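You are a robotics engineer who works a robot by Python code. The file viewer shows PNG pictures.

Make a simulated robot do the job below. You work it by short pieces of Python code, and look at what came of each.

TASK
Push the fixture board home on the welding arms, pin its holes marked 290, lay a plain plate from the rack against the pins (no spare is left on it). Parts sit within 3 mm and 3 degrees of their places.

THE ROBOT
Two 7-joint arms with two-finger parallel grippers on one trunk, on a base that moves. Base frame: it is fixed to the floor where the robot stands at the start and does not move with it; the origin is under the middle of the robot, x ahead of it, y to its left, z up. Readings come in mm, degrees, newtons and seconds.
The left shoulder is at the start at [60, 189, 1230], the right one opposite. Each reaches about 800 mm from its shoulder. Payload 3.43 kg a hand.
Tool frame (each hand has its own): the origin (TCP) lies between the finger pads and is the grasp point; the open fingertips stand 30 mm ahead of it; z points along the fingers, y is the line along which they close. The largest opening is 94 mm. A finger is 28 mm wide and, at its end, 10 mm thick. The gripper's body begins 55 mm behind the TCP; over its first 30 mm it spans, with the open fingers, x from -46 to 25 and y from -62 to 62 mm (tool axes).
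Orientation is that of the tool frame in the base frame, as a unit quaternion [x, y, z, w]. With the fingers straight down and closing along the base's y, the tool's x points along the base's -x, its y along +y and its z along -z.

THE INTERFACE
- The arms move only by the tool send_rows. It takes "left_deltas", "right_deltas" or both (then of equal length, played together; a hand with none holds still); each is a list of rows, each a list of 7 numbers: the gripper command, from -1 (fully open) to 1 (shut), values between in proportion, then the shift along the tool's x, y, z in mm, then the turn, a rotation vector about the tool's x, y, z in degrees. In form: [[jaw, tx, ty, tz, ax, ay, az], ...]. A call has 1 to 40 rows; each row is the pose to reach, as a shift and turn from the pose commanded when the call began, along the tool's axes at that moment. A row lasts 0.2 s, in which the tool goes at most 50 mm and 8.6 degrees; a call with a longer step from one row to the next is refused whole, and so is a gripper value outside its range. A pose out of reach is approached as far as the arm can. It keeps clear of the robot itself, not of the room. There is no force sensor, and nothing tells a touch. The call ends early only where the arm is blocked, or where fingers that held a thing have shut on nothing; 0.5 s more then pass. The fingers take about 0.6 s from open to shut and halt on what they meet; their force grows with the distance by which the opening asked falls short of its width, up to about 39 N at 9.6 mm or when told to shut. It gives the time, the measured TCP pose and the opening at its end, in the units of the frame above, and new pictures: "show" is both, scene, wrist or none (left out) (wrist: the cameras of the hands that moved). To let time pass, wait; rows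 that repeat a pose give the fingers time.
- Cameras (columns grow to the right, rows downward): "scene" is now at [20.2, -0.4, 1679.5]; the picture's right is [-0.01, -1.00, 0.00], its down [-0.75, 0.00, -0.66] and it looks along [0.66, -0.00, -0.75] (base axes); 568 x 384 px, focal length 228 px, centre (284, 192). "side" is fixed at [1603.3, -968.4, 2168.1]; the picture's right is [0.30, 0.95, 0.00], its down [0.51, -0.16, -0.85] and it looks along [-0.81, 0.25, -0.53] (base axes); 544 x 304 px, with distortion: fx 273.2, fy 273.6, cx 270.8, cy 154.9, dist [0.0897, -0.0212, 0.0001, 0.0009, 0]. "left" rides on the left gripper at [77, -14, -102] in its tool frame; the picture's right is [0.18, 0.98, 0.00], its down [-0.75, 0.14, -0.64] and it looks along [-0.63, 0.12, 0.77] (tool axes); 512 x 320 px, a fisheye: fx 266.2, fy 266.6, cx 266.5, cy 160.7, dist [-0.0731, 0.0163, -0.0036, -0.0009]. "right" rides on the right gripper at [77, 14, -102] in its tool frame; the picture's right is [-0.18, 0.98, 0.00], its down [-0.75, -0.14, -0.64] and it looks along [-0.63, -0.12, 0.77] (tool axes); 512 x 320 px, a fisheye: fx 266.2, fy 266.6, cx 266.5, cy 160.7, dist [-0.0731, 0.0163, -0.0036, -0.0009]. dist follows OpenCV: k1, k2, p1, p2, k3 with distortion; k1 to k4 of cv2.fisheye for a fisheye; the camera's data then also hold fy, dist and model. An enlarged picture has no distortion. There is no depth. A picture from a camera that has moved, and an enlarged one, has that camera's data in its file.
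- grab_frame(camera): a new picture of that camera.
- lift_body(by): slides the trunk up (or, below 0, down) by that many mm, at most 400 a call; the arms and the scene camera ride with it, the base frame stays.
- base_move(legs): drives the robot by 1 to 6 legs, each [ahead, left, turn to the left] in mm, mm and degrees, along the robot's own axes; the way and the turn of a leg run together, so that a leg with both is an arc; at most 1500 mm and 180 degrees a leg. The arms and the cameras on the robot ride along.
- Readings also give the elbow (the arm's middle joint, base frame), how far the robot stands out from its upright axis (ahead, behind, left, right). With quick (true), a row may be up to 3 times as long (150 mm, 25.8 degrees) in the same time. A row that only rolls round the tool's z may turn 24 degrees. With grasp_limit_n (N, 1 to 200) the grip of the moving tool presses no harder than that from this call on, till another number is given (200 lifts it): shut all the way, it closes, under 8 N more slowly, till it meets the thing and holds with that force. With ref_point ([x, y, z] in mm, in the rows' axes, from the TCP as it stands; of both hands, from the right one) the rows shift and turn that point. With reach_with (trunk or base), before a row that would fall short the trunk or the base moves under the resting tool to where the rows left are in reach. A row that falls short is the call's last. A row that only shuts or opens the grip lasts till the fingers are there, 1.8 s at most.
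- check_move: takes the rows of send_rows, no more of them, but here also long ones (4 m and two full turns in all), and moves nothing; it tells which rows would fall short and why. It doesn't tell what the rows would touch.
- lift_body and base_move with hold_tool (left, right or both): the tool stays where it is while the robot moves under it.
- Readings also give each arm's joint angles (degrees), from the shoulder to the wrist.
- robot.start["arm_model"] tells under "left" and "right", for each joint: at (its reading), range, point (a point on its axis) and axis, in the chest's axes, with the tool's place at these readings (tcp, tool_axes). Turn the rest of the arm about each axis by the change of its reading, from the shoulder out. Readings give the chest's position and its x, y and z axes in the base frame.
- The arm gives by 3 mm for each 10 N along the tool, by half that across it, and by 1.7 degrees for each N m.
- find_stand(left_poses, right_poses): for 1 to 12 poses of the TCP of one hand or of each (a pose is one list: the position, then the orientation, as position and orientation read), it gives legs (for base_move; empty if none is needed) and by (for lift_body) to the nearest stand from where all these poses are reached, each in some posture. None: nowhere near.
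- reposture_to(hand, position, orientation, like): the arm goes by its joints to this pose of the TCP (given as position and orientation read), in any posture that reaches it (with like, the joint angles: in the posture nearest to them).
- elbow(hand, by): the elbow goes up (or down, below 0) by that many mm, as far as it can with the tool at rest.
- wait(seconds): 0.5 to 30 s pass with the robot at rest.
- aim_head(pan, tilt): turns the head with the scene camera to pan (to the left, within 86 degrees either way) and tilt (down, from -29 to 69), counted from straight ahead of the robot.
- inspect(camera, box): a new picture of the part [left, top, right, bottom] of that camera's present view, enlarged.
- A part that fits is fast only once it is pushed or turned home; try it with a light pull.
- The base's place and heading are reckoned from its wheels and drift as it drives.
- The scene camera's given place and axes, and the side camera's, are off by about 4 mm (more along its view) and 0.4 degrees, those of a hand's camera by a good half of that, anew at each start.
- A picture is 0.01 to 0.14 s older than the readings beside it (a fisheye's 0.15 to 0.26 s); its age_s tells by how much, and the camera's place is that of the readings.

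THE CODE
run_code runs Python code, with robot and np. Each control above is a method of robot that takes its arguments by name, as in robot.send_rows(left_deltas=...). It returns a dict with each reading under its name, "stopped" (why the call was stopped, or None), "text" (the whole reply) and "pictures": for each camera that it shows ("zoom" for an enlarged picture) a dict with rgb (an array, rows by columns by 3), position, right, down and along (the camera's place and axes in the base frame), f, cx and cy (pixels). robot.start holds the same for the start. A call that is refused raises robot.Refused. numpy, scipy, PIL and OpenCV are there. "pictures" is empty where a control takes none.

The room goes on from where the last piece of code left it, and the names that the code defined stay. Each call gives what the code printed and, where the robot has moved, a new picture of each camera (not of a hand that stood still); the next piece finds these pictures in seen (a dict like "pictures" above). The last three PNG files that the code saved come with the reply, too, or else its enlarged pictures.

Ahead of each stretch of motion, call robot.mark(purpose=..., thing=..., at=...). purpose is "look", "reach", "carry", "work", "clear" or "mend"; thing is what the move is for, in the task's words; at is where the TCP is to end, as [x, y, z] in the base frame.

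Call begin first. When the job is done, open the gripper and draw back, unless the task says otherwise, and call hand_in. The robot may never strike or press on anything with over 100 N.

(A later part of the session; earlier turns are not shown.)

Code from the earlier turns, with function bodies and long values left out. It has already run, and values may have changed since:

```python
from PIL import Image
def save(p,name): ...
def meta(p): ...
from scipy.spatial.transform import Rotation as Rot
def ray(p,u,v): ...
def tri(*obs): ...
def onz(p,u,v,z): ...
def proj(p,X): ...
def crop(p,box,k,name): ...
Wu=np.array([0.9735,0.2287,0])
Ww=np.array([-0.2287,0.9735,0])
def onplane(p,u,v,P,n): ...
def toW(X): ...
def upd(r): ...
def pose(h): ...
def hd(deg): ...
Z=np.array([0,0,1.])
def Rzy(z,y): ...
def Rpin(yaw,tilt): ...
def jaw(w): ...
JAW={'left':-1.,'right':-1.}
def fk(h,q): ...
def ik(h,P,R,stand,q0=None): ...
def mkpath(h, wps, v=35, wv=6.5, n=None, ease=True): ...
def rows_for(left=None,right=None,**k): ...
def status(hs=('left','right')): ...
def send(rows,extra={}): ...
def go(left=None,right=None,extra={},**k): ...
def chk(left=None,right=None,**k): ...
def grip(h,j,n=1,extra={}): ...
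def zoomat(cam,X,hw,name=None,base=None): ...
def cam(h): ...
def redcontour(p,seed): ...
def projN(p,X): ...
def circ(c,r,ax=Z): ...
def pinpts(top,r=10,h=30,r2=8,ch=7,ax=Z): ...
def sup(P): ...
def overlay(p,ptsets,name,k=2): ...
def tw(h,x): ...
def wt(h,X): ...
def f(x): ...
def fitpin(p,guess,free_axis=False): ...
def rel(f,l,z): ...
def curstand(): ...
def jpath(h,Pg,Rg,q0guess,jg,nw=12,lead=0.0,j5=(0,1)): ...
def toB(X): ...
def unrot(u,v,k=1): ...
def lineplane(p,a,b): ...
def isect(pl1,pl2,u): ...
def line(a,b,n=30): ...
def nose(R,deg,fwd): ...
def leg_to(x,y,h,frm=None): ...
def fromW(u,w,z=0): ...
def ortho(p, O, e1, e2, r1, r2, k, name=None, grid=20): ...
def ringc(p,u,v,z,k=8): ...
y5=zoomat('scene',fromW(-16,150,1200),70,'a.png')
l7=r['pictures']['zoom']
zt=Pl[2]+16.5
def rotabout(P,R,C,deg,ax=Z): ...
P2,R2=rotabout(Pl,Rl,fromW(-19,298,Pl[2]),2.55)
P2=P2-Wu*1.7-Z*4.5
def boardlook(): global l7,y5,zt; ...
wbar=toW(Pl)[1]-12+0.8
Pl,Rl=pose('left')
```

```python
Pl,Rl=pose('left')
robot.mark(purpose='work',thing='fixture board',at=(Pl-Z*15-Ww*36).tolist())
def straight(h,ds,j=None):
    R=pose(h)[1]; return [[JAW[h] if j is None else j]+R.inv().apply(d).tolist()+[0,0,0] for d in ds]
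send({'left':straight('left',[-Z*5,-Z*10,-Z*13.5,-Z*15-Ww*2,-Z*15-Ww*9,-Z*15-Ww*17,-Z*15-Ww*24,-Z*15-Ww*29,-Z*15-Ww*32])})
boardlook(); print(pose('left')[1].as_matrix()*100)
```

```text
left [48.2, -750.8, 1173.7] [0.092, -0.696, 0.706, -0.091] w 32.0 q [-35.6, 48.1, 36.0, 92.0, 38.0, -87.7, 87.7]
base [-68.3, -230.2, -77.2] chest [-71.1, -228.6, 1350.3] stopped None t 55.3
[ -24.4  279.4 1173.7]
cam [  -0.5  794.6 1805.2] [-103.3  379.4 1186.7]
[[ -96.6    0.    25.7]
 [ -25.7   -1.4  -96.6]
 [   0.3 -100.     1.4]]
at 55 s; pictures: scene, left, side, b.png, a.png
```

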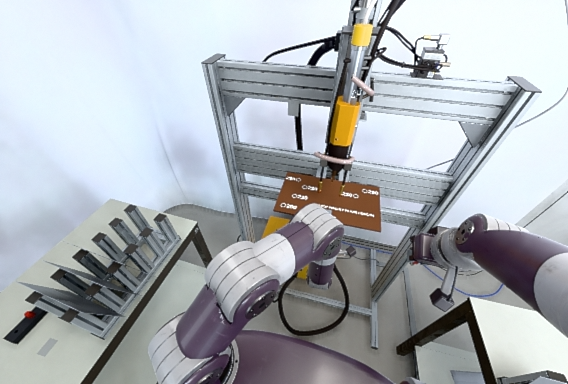

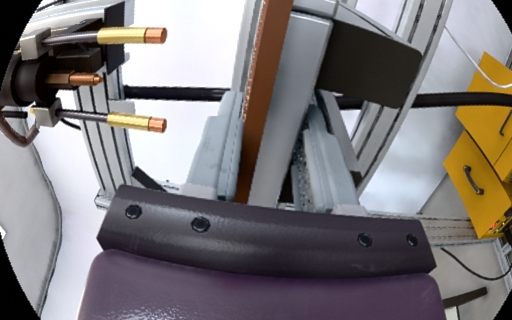

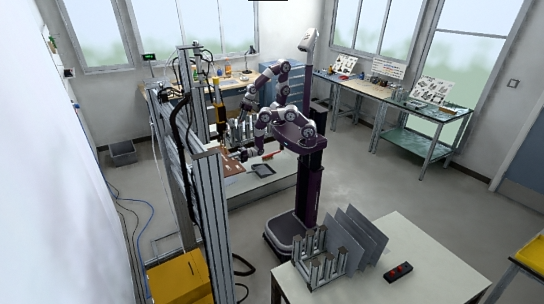

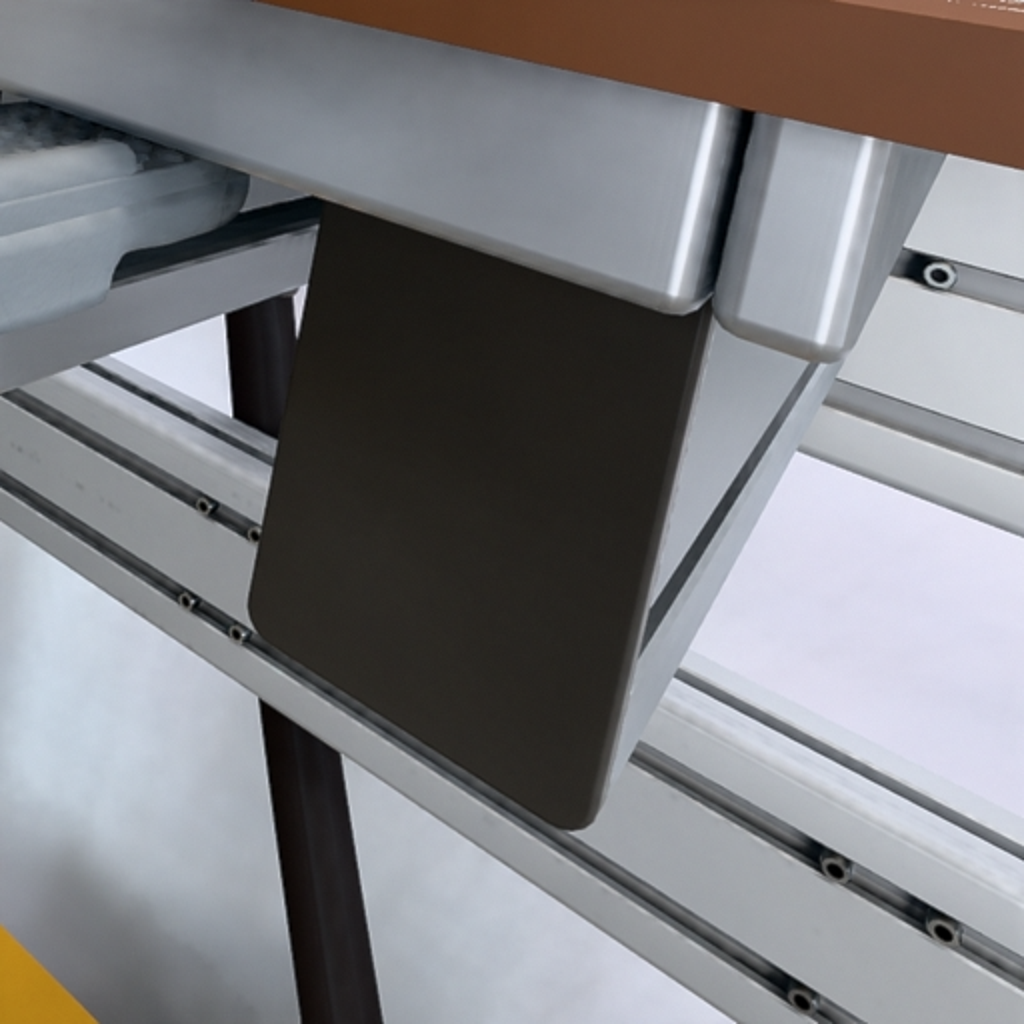

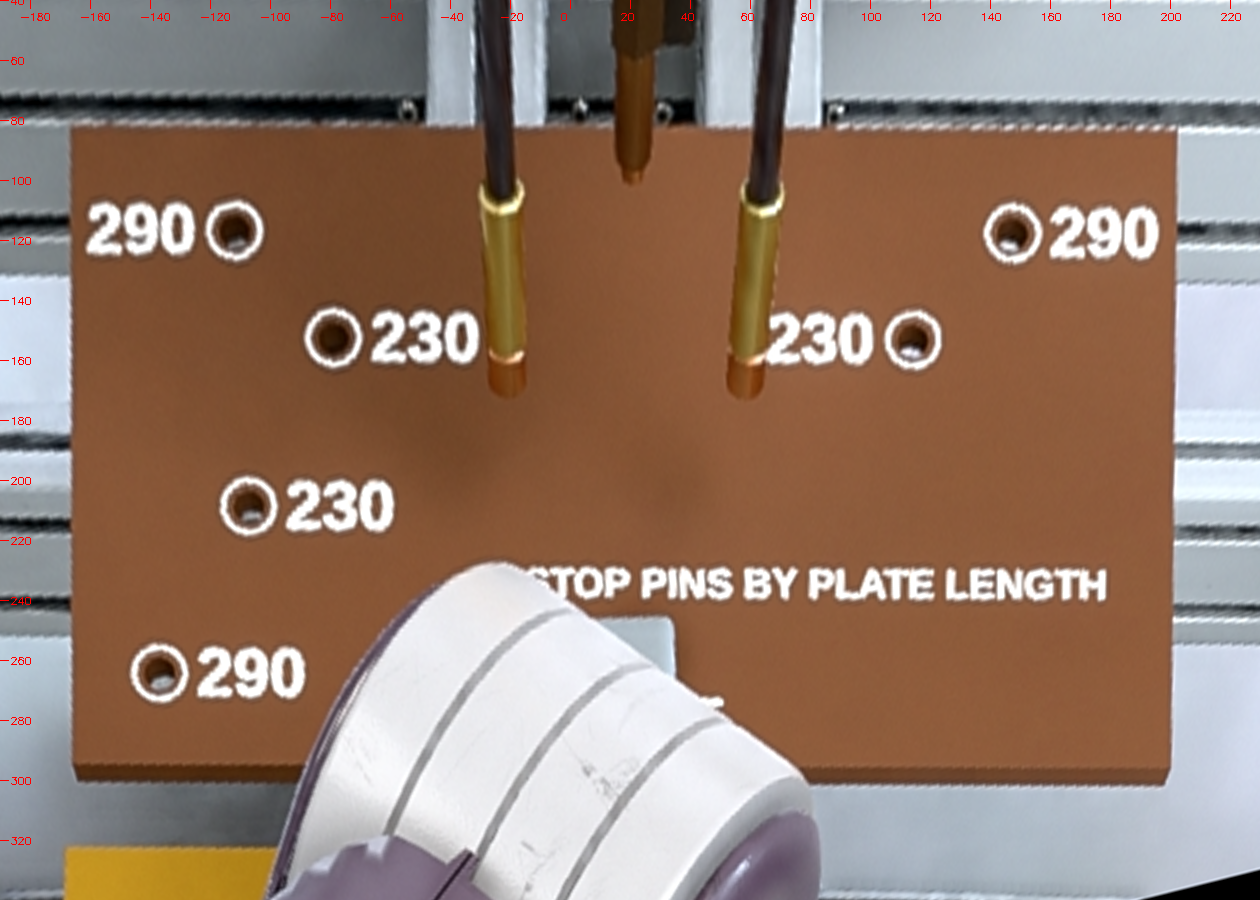

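```python
Pl,Rl=pose('left')
for w in(250,254,258):
    print(w,[toW(onplane(l7,*unrot(*a,2),fromW(0,w),Ww)) for a in[(322,207),(248,603),(704,315),(590,810),(270,646),(562,828)]])
print('bar bottom in tool frame',[wt('left',onplane(l7,*unrot(*a,2),tw('left',[0,16.5,0]),Rl.apply([0,1,0]))) for a in[(660,312),(300,192),(820,363),(60,110)]])
print([toW(onplane(l7,*unrot(*a,2),tw('left',[0,16.5,0]),Rl.apply([0,1,0]))) for a in[(660,312),(300,192),(820,363),(60,110)]])
y7=zoomat('right',fromW(-70,270,1165),35,'a.png')
zoomat('side',fromW(20,260,1180),45,'c.png');
```

```text
250 [array([ -47.1,  250. , 1151.1]), array([ -47.3,  250. , 1099.3]), array([ -87.3,  250. , 1153.3]), array([ -87.3,  250. , 1099.8]), array([ -51.1,  250. , 1095.8]), array([ -85.3,  250. , 1096.2])]
254 [array([ -48.8,  254. , 1152.2]), array([ -49.,  254., 1102.]), array([ -87.8,  254. , 1154.3]), array([ -87.8,  254. , 1102.5]), array([ -52.7,  254. , 1098.6]), array([ -85.9,  254. , 1099. ])]
258 [array([ -50.5,  258. , 1153.3]), array([ -50.8,  258. , 1104.7]), array([ -88.3,  258. , 1155.4]), array([ -88.3,  258. , 1105.2]), array([ -54.3,  258. , 1101.4]), array([ -86.4,  258. , 1101.8])]
bar bottom in tool frame [array([62.4, 16.5,  7.4]), array([29. , 16.5,  8.2]), array([73.6, 16.5,  7.7]), array([-3.9, 16.5,  9.8])]
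[array([ -86.7,  270. , 1157.5]), array([ -53.2,  270.1, 1157.4]), array([ -97.8,  269.3, 1157.5]), array([ -20.3,  269.4, 1157.3])]
at 55 s; pictures: a.png, c.png
```

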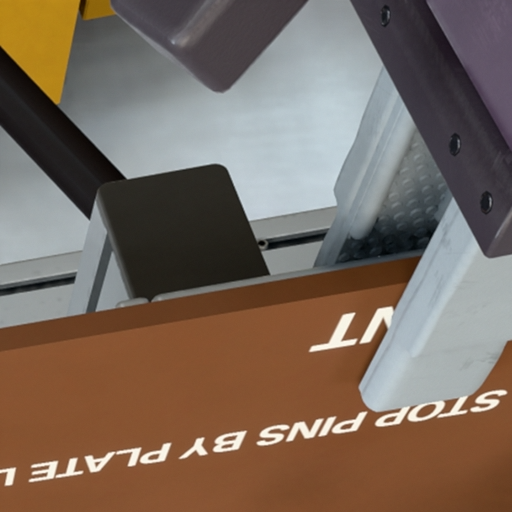

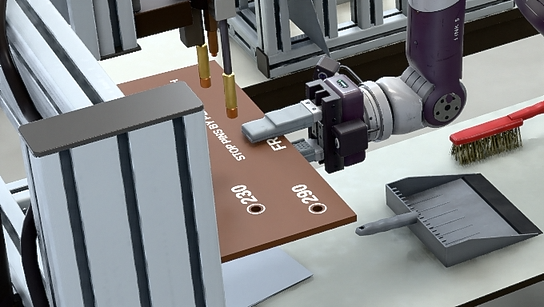

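```python
send({'left':straight('left',[Z*0.8-Ww*2,Z*1.2-Ww*5,Z*1.2-Ww*8])})
boardlook(); print(pose('left')[1].as_matrix()*100)
```

```text
left [48.9, -752.3, 1172.8] [0.09, -0.699, 0.703, -0.091] w 32.0 q [-35.0, 48.0, 35.7, 91.9, 37.2, -86.6, 87.4]
base [-68.3, -230.1, -77.2] chest [-72.5, -226.4, 1350.1] stopped None t 56.2
[ -24.1  277.8 1172.8]
cam [  -1.4  798.2 1805.2] [-102.9  378.7 1187.3]
[[ -96.7    0.2   25.4]
 [ -25.4   -0.5  -96.7]
 [  -0.1 -100.     0.6]]
at 56 s; pictures: scene, side, b.png, a.png
```

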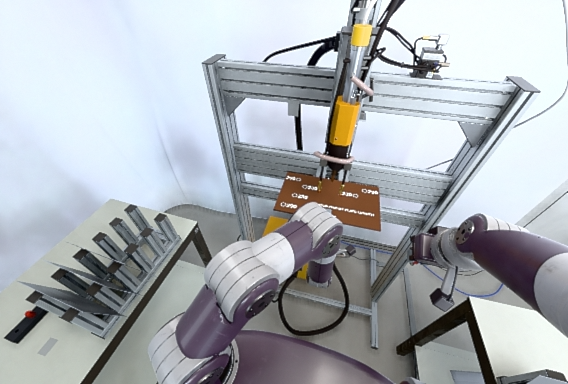

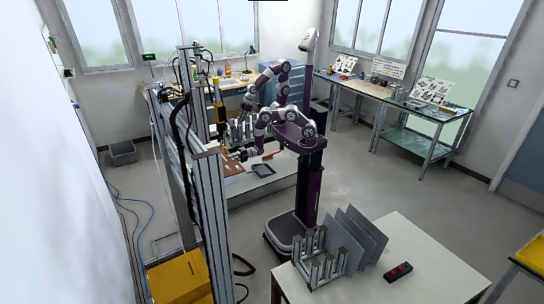

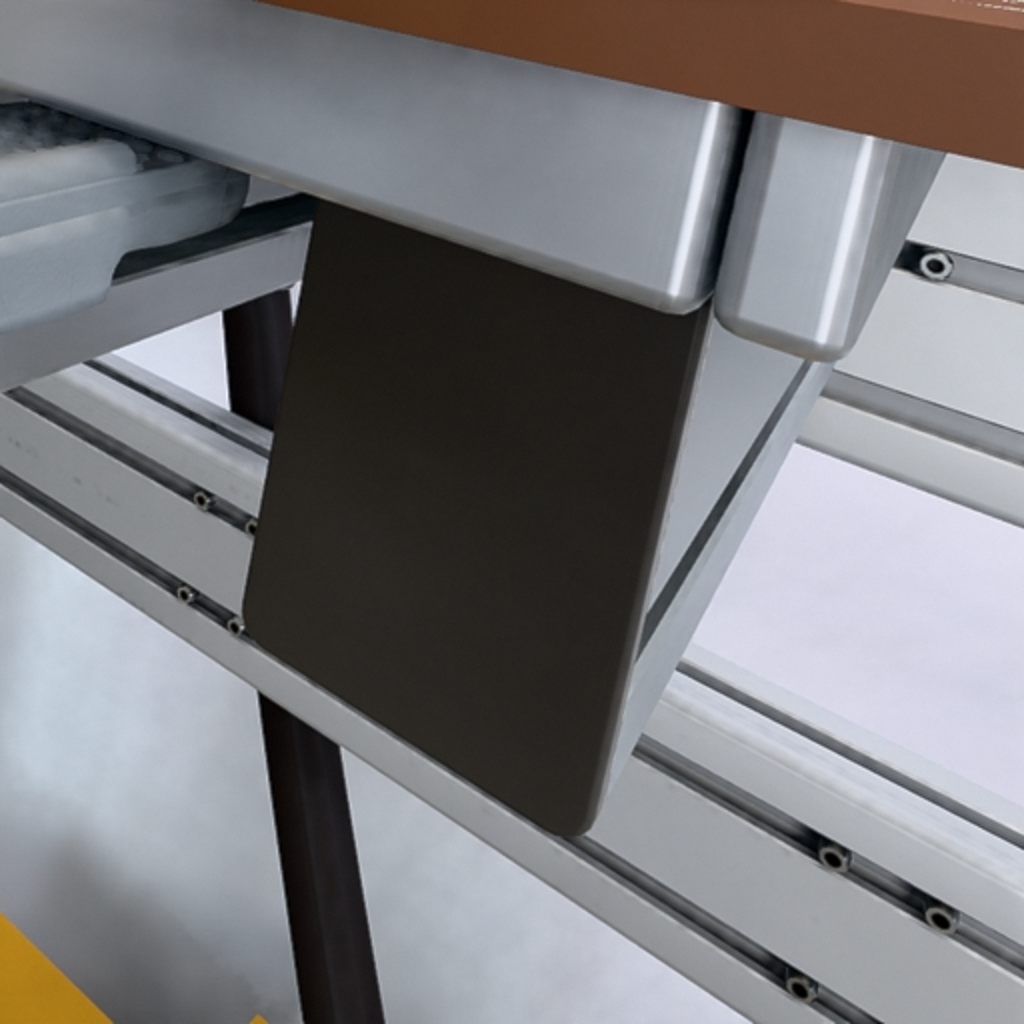

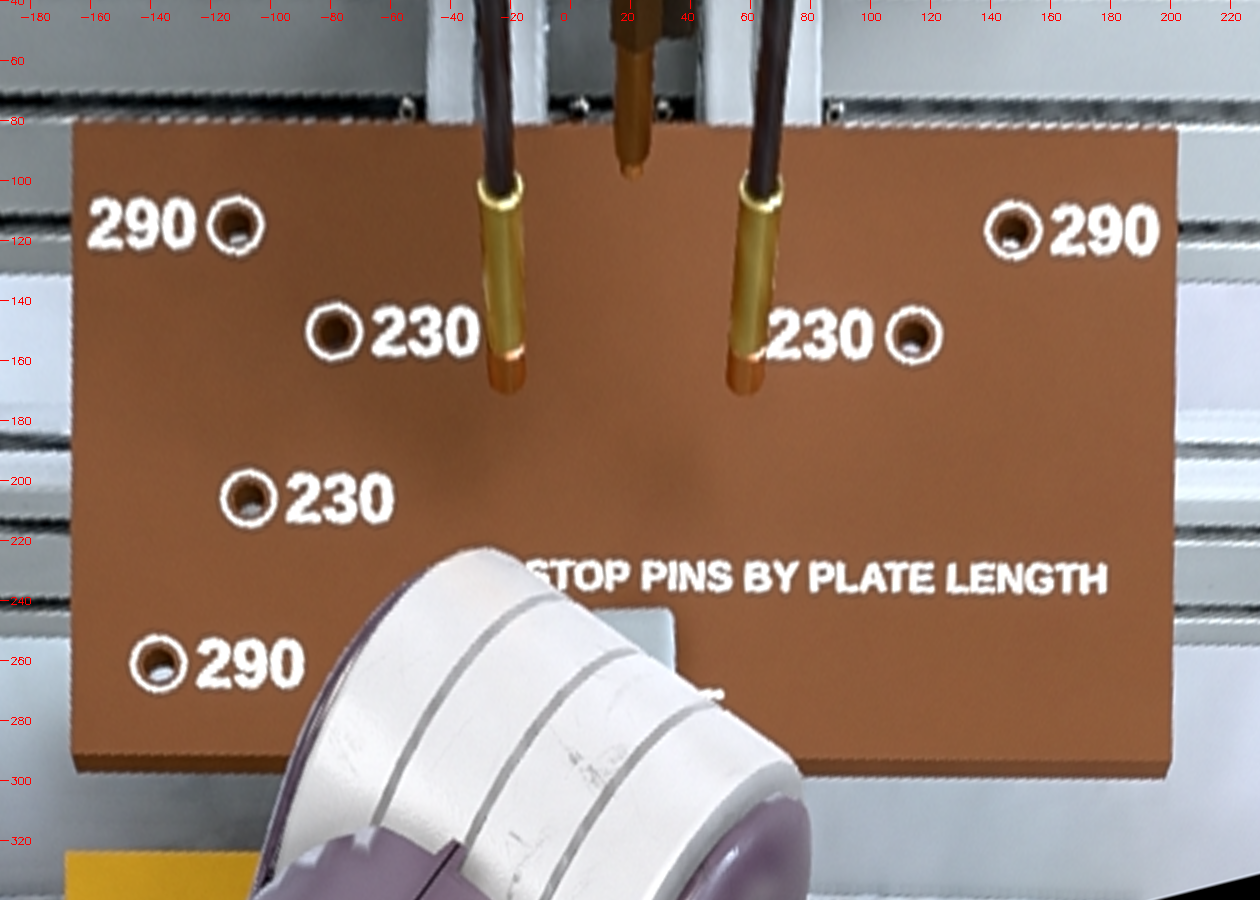

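```python
robot.mark(purpose='clear',thing='fixture board',at=(pose('left')[0]+Ww*75-Z*55).tolist())
rows=straight('left',[Ww*2.5,Ww*5]); rows.append([jaw(48)]+rows[-1][1:])
send({'left':rows})
boardlook(); print(pose('left')[1].as_matrix()*100)
```

```text
left [49.1, -757.4, 1171.8] [-0.091, 0.701, -0.7, 0.097] w 47.7 q [-35.3, 48.4, 35.5, 91.4, 38.0, -86.4, 86.6]
base [-68.3, -230.3, -77.2] chest [-71.5, -230.8, 1349.5] stopped None t 57.6
[ -25.   272.8 1171.8]
cam [  -1.   792.7 1805.1] [-103.3  373.  1183.9]
[[ -96.5    0.8   26.4]
 [ -26.4    0.3  -96.5]
 [  -0.9 -100.    -0. ]]
at 58 s; pictures: scene, right, left, side, b.png, a.png
```

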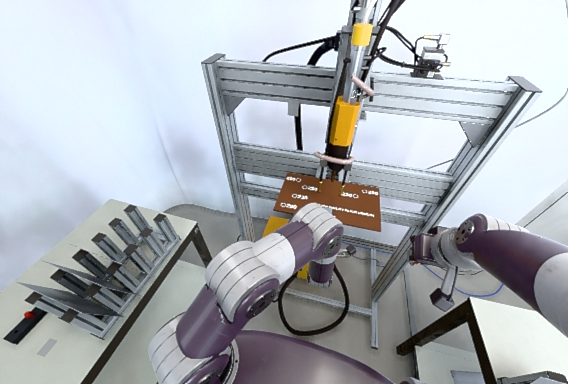

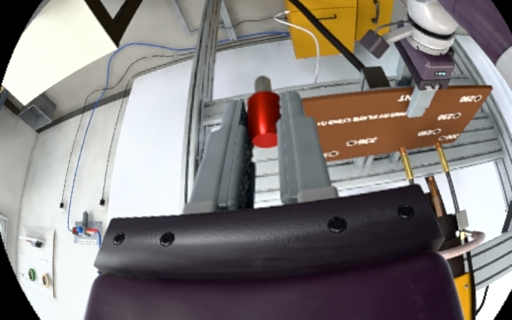

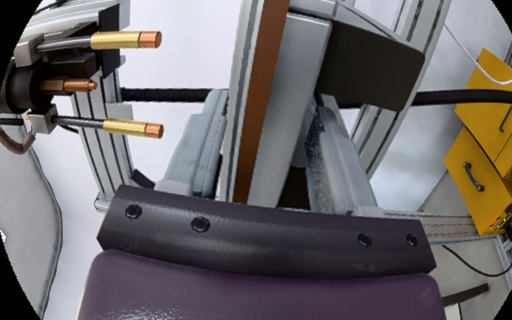

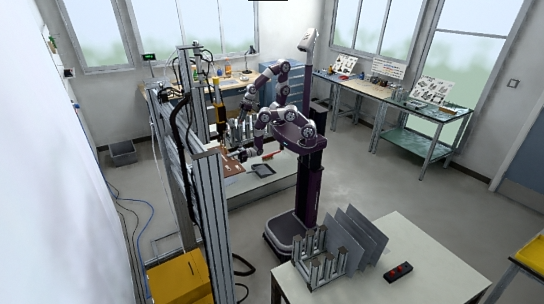

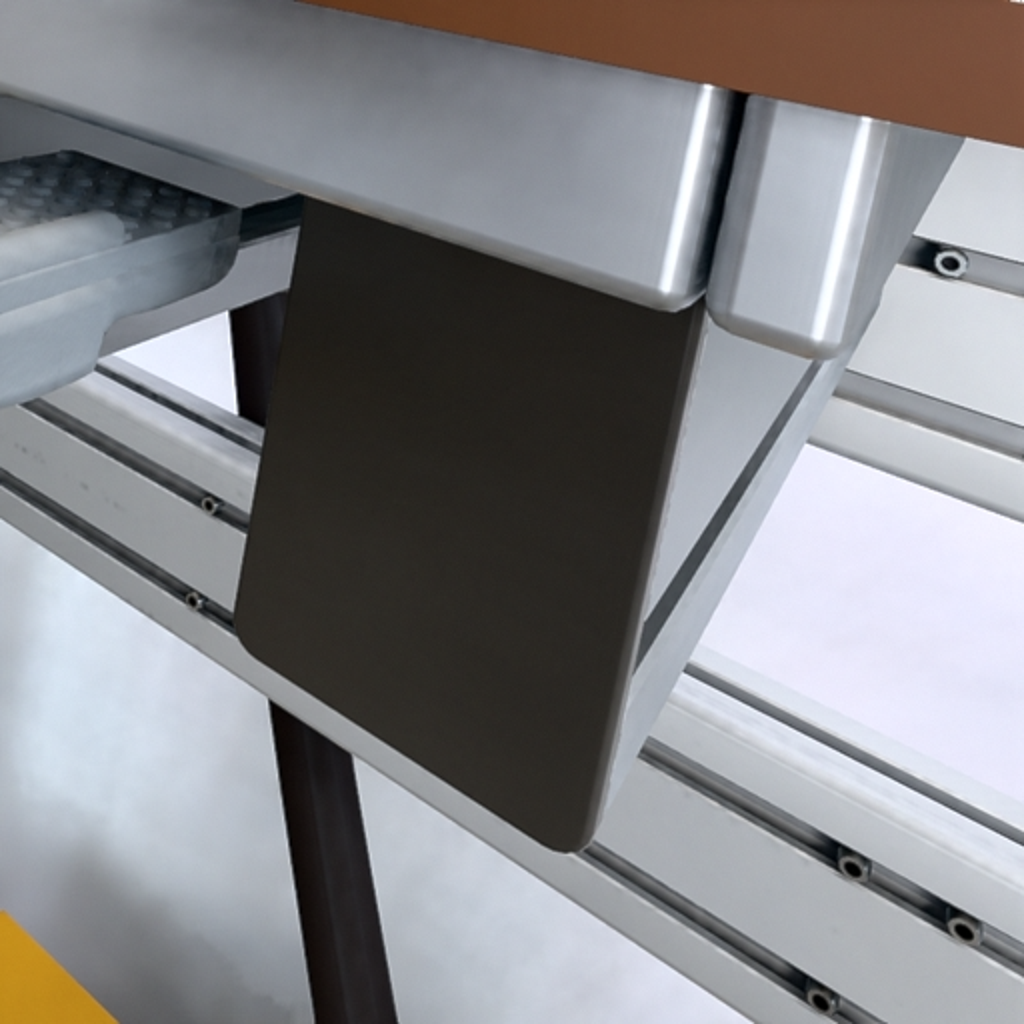

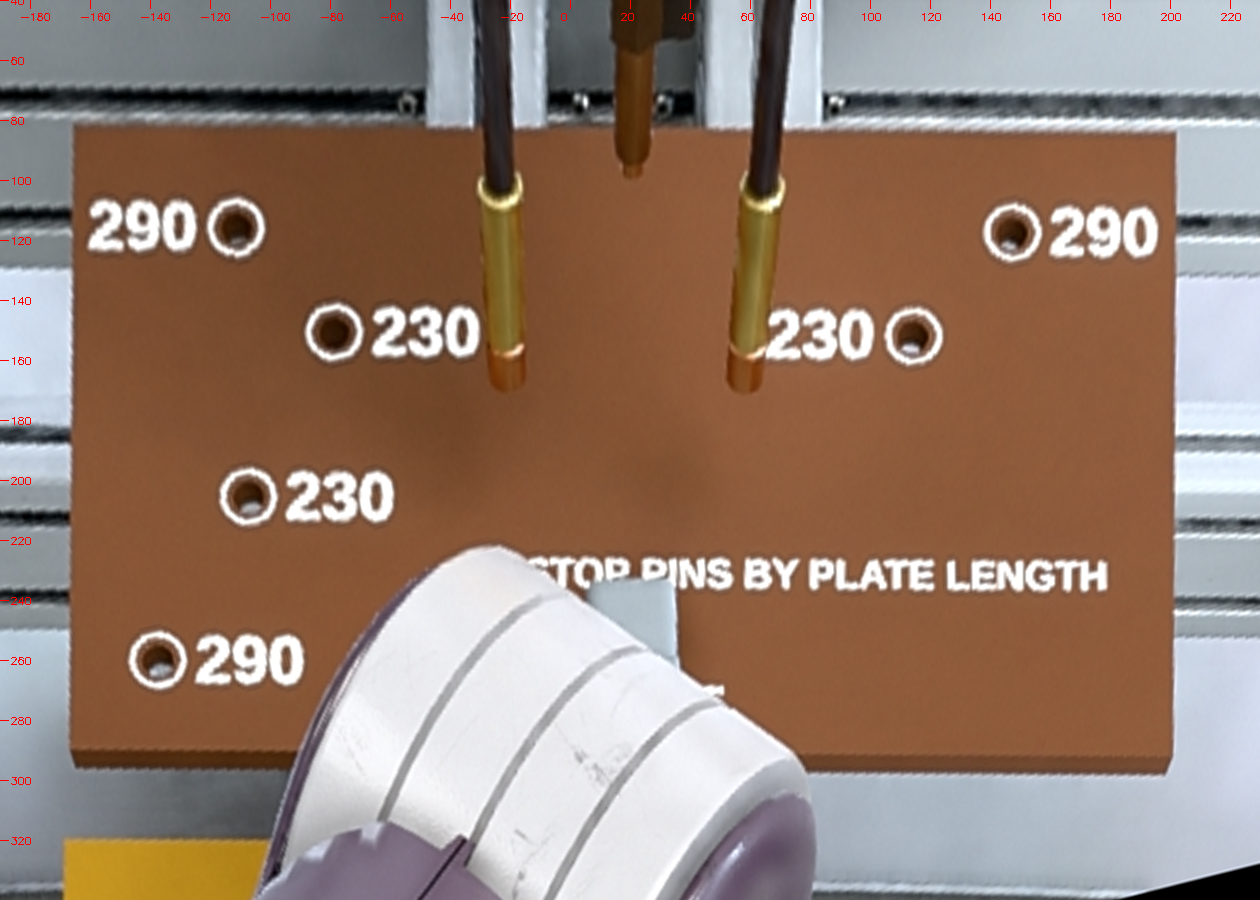

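```python
l7_home=l7
Pl,Rl=pose('left')
lw=[(Pl+Ww*35,Rl),(Pl+Ww*62-Z*3,Rl),(Pl+Ww*72-Z*62,Rl)]
Rc=Rpin(-65,25)
rw=[(fromW(-195,300,1325),Rpin(-70,25)),(fromW(-154,140,1286),Rc)]
r=chk(left=lw,right=rw)
robot.mark(purpose='carry',thing='first pin',at=fromW(-150,124,1223).tolist())
if 'every row' in r['text']: go(left=lw,right=rw)
l8=zoomat('left',fromW(-45,260,1155),45); Image.fromarray(l8['rgb']).rotate(-90).resize((1024,1024),Image.BICUBIC).save('a.png')
rh=zoomat('right',fromW(-150,125,1205),60,'b.png')
y8=zoomat('scene',fromW(-18,190,1200),68,'c.png')
```

```text
12 rows: every row is in reach
left [33.9, -686.1, 1108.6] [-0.091, 0.701, -0.7, 0.097] w 47.7 q [-44.1, 55.5, 43.1, 89.2, 47.0, -95.6, 95.3]
right [-44.6, -916.5, 1286.9] [0.526, 0.823, -0.116, 0.181] w 18.4 q [-5.0, 51.3, -3.7, 61.9, 4.3, 45.7, -9.7]
base [-68.3, -230.2, -77.2] chest [-69.4, -232.7, 1350.1] stopped None t 61.0
at 61 s; pictures: scene, right, left, side, a.png, b.png, c.png
```

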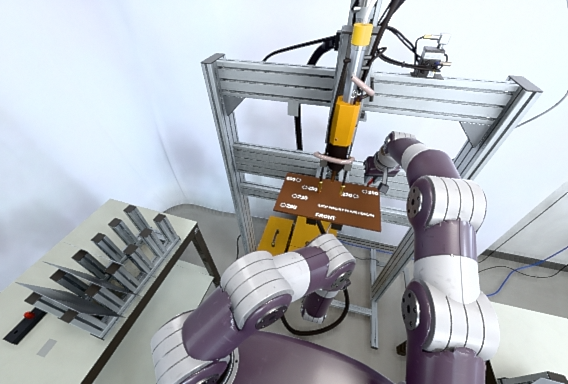

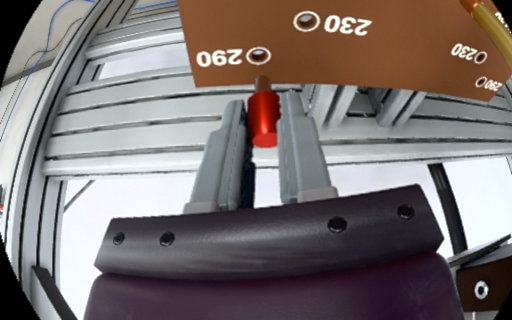

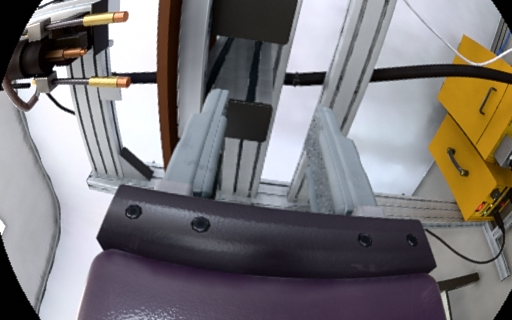

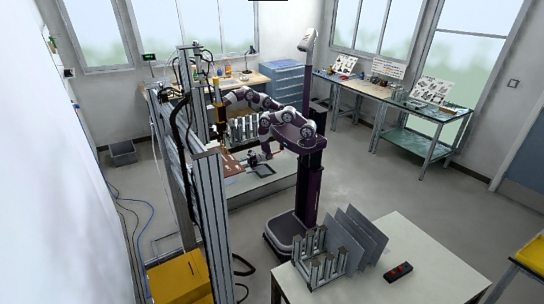

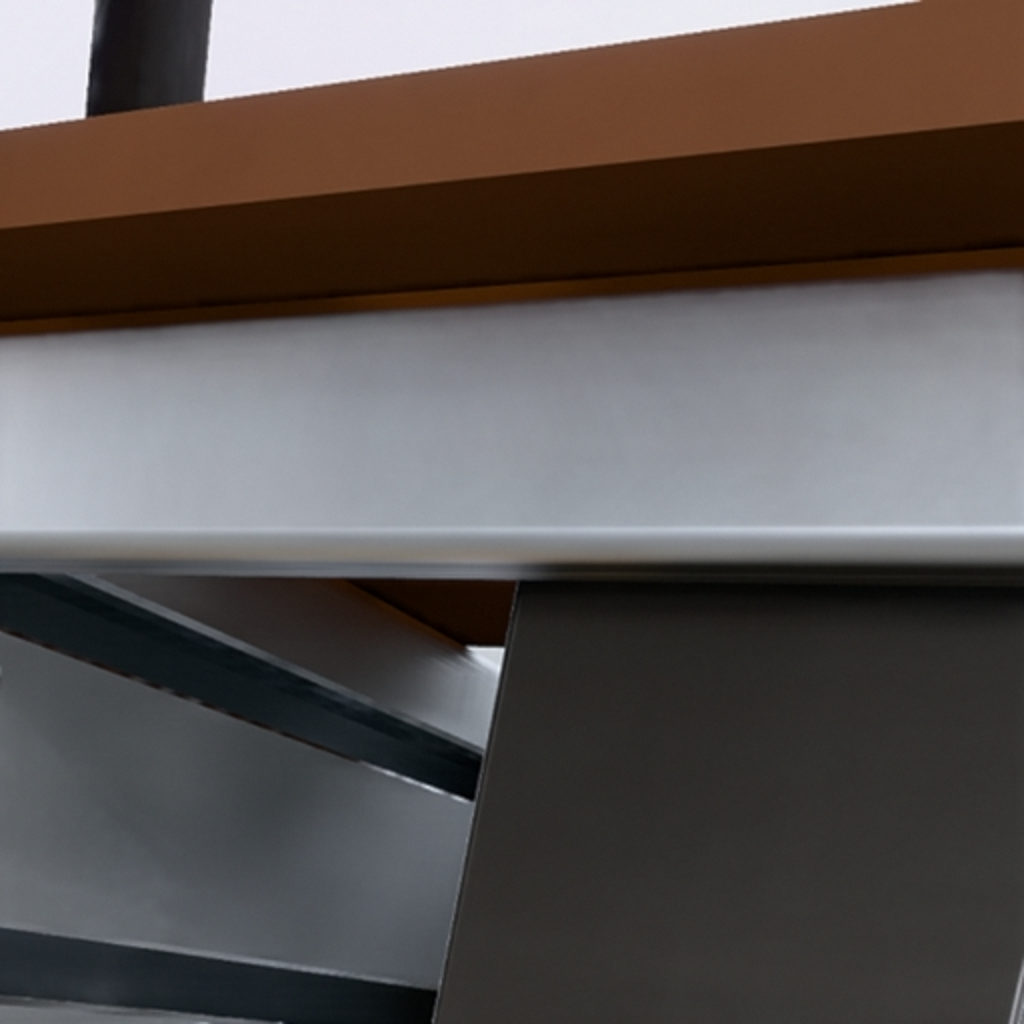

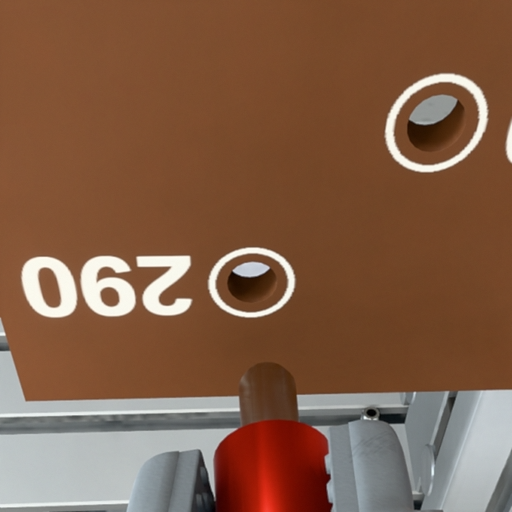

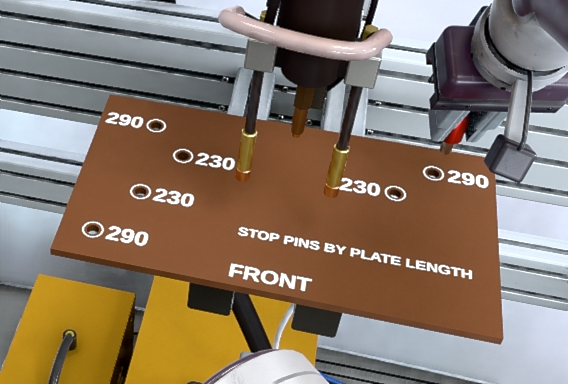

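```python
print('cam',toW(l8['position']))
def zon(p,a,w): return toW(onplane(p,*unrot(*a,2),fromW(0,w),Ww))
for wf in(288,290):
    t=zon(l8,(400,74),wf); b=zon(l8,(400,185),wf); j=toW(onz(l8,*unrot(400,292,2),b[2]))
    print('front top',t,'front bottom',b,'bar top',j)
    for yy in(526,540,546): print('  bar face at',yy,zon(l8,(400,yy),j[1]))
    for zb_ in(b[2]-22,b[2]-23,b[2]-24,b[2]-25): print('  rear edge if bottom at',round(zb_,1),toW(onz(l8,*unrot(400,578,2),zb_)))
r=robot.inspect(camera='left',box=[185,0,305,120]); l9=r['pictures']['zoom']; im=Image.fromarray(l9['rgb']).rotate(-90).resize((1024,1024),Image.BICUBIC); im=im.point(lambda v:255*(v/255)**0.6); im.save('a.png')
r=robot.inspect(camera='left',box=[170,0,255,60]); l10=r['pictures']['zoom']; im=Image.fromarray(l10['rgb']).rotate(-90).crop((100,190,512,330)).resize((1648,560),Image.BICUBIC); im=im.point(lambda v:255*(v/255)**0.6); im.save('b.png')
rh2=zoomat('right',fromW(-150,125,1215),43); Image.fromarray(rh2['rgb']).resize((1024,1024),Image.BICUBIC).save('c.png')
```

```text
cam [-104.4  445.9 1121.8]
front top [ -45.3  288.  1185.6] front bottom [ -46.8  288.  1177.7] bar top [ -39.3  263.3 1177.7]
  bar face at 526 [ -42.8  263.3 1158.6]
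  bar face at 540 [ -43.   263.3 1157.5]
  bar face at 546 [ -43.1  263.3 1157. ]
  rear edge if bottom at 1155.7 [ -41.   255.8 1155.7]
  rear edge if bottom at 1154.7 [ -42.9  261.4 1154.7]
  rear edge if bottom at 1153.7 [ -44.8  267.  1153.7]
  rear edge if bottom at 1152.7 [ -46.6  272.6 1152.7]
front top [ -46.1  290.  1184.8] front bottom [ -47.5  290.  1177. ] bar top [ -40.1  265.6 1177. ]
  bar face at 526 [ -43.6  265.6 1158.2]
  bar face at 540 [ -43.8  265.6 1157. ]
  bar face at 546 [ -43.8  265.6 1156.6]
  rear edge if bottom at 1155.0 [ -42.4  259.8 1155. ]
  rear edge if bottom at 1154.0 [ -44.2  265.4 1154. ]
  rear edge if bottom at 1153.0 [ -46.1  271.  1153. ]
  rear edge if bottom at 1152.0 [ -48.   276.6 1152. ]
at 61 s; pictures: a.png, b.png, c.png
```

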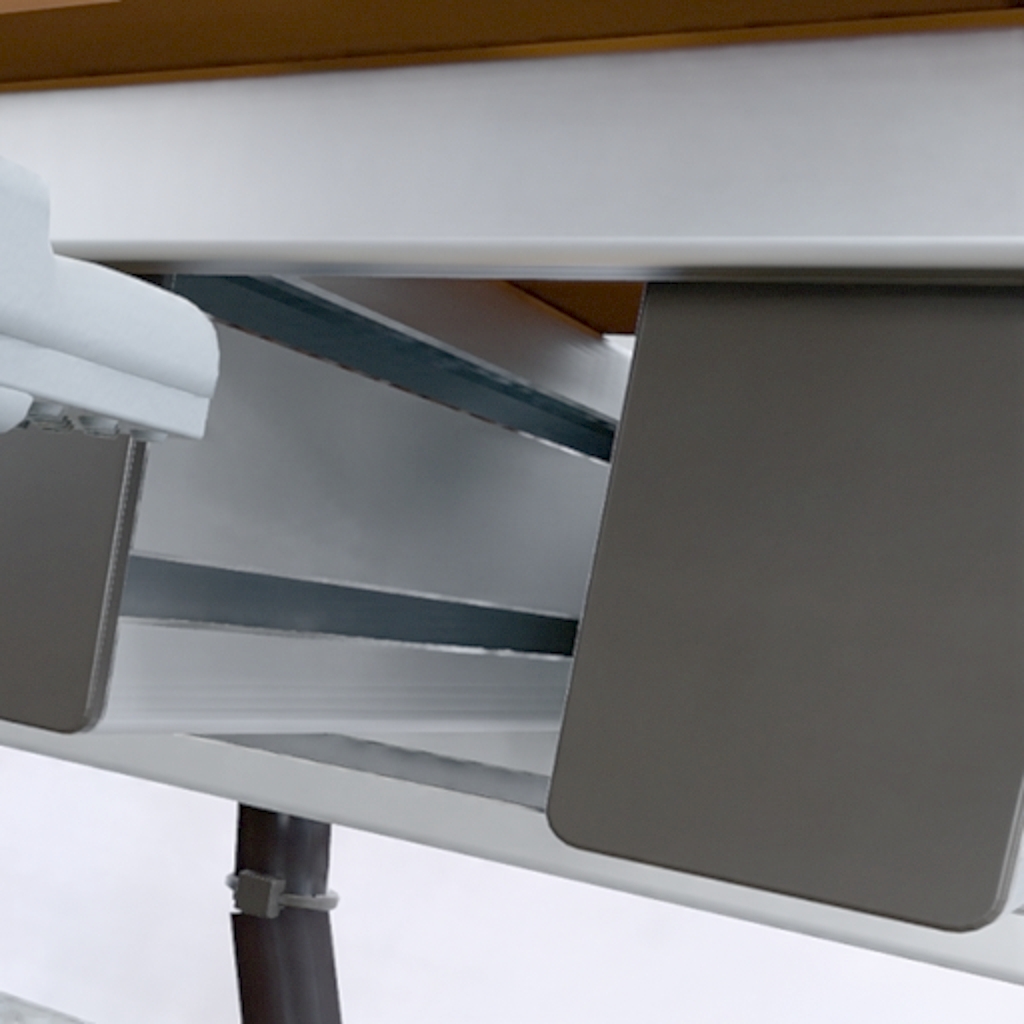

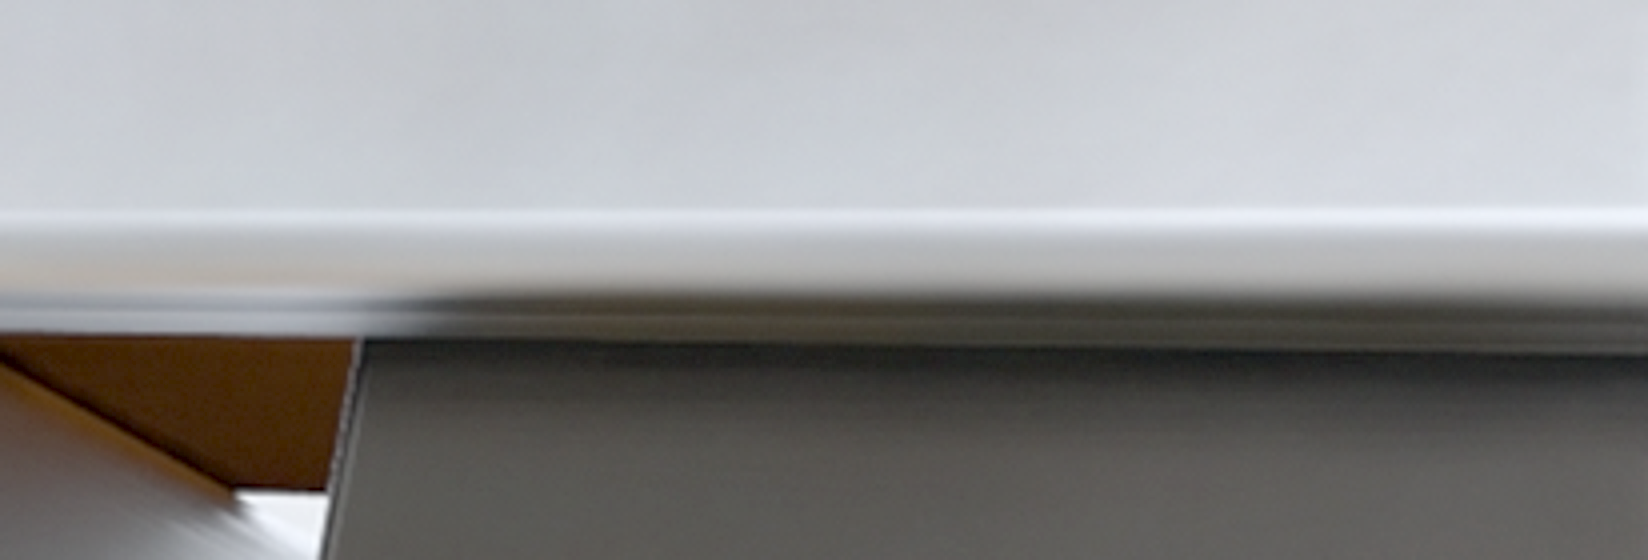

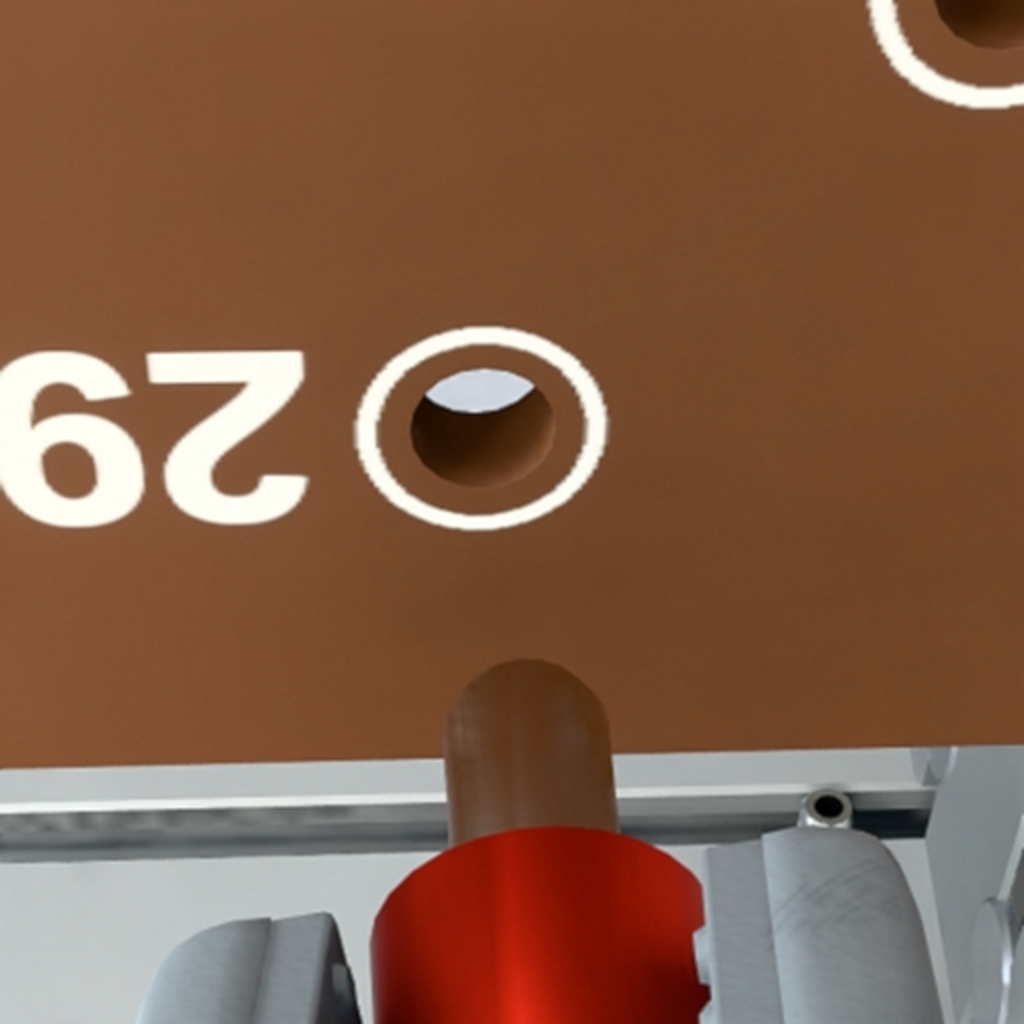

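```python
y9=zoomat('scene',fromW(-18,280,1170),47)
a=ortho(y9,fromW(0,0,1188),-Wu,Ww,(-70,110),(275,330),7,'t1.png',5); b=ortho(y9,fromW(0,0,1100),-Wu,Ww,(-70,110),(215,270),7,'t2.png',5)
Image.fromarray(np.vstack([np.asarray(Image.open('t1.png')),np.asarray(Image.open('t2.png'))])).save('a.png')
import os; os.remove('t1.png'); os.remove('t2.png')
for w in(248,250,252,254):
    print(w,[zon(l9,a,w) for a in[(647,284),(547,808),(1000,895),(575,846),(945,931),(128,440),(87,722),(60,731)]])
r=robot.inspect(camera='left',box=[130,0,320,190]); l11=r['pictures']['zoom']; im=Image.fromarray(l11['rgb']).rotate(-90).resize((1536,1536),Image.BICUBIC); im=im.point(lambda v:255*(v/255)**0.7); im.save('b.png')
```

```text
248 [array([ -48.3,  248. , 1156.7]), array([ -48.5,  248. , 1100.6]), array([ -88.7,  248. , 1101.4]), array([ -52. ,  248. , 1097.2]), array([ -85.2,  248. , 1097. ]), array([   9.4,  248. , 1135.8]), array([   8.7,  248. , 1099.1]), array([  12.5,  248. , 1097.2])]
250 [array([ -48.9,  250. , 1156.4]), array([ -49. ,  250. , 1100.8]), array([ -88.8,  250. , 1101.6]), array([ -52.5,  250. , 1097.4]), array([ -85.4,  250. , 1097.2]), array([   8.3,  250. , 1135.7]), array([   7.6,  250. , 1099.4]), array([  11.3,  250. , 1097.5])]
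252 [array([ -49.5,  252. , 1156. ]), array([ -49.6,  252. , 1101. ]), array([ -89. ,  252. , 1101.8]), array([ -53. ,  252. , 1097.7]), array([ -85.6,  252. , 1097.5]), array([   7.1,  252. , 1135.5]), array([   6.4,  252. , 1099.6]), array([  10.1,  252. , 1097.7])]
254 [array([ -50. ,  254. , 1155.7]), array([ -50.2,  254. , 1101.2]), array([ -89.2,  254. , 1102. ]), array([ -53.5,  254. , 1097.9]), array([ -85.8,  254. , 1097.7]), array([   6. ,  254. , 1135.4]), array([   5.3,  254. , 1099.8]), array([   8.9,  254. , 1098. ])]
at 61 s; pictures: a.png, b.png
```

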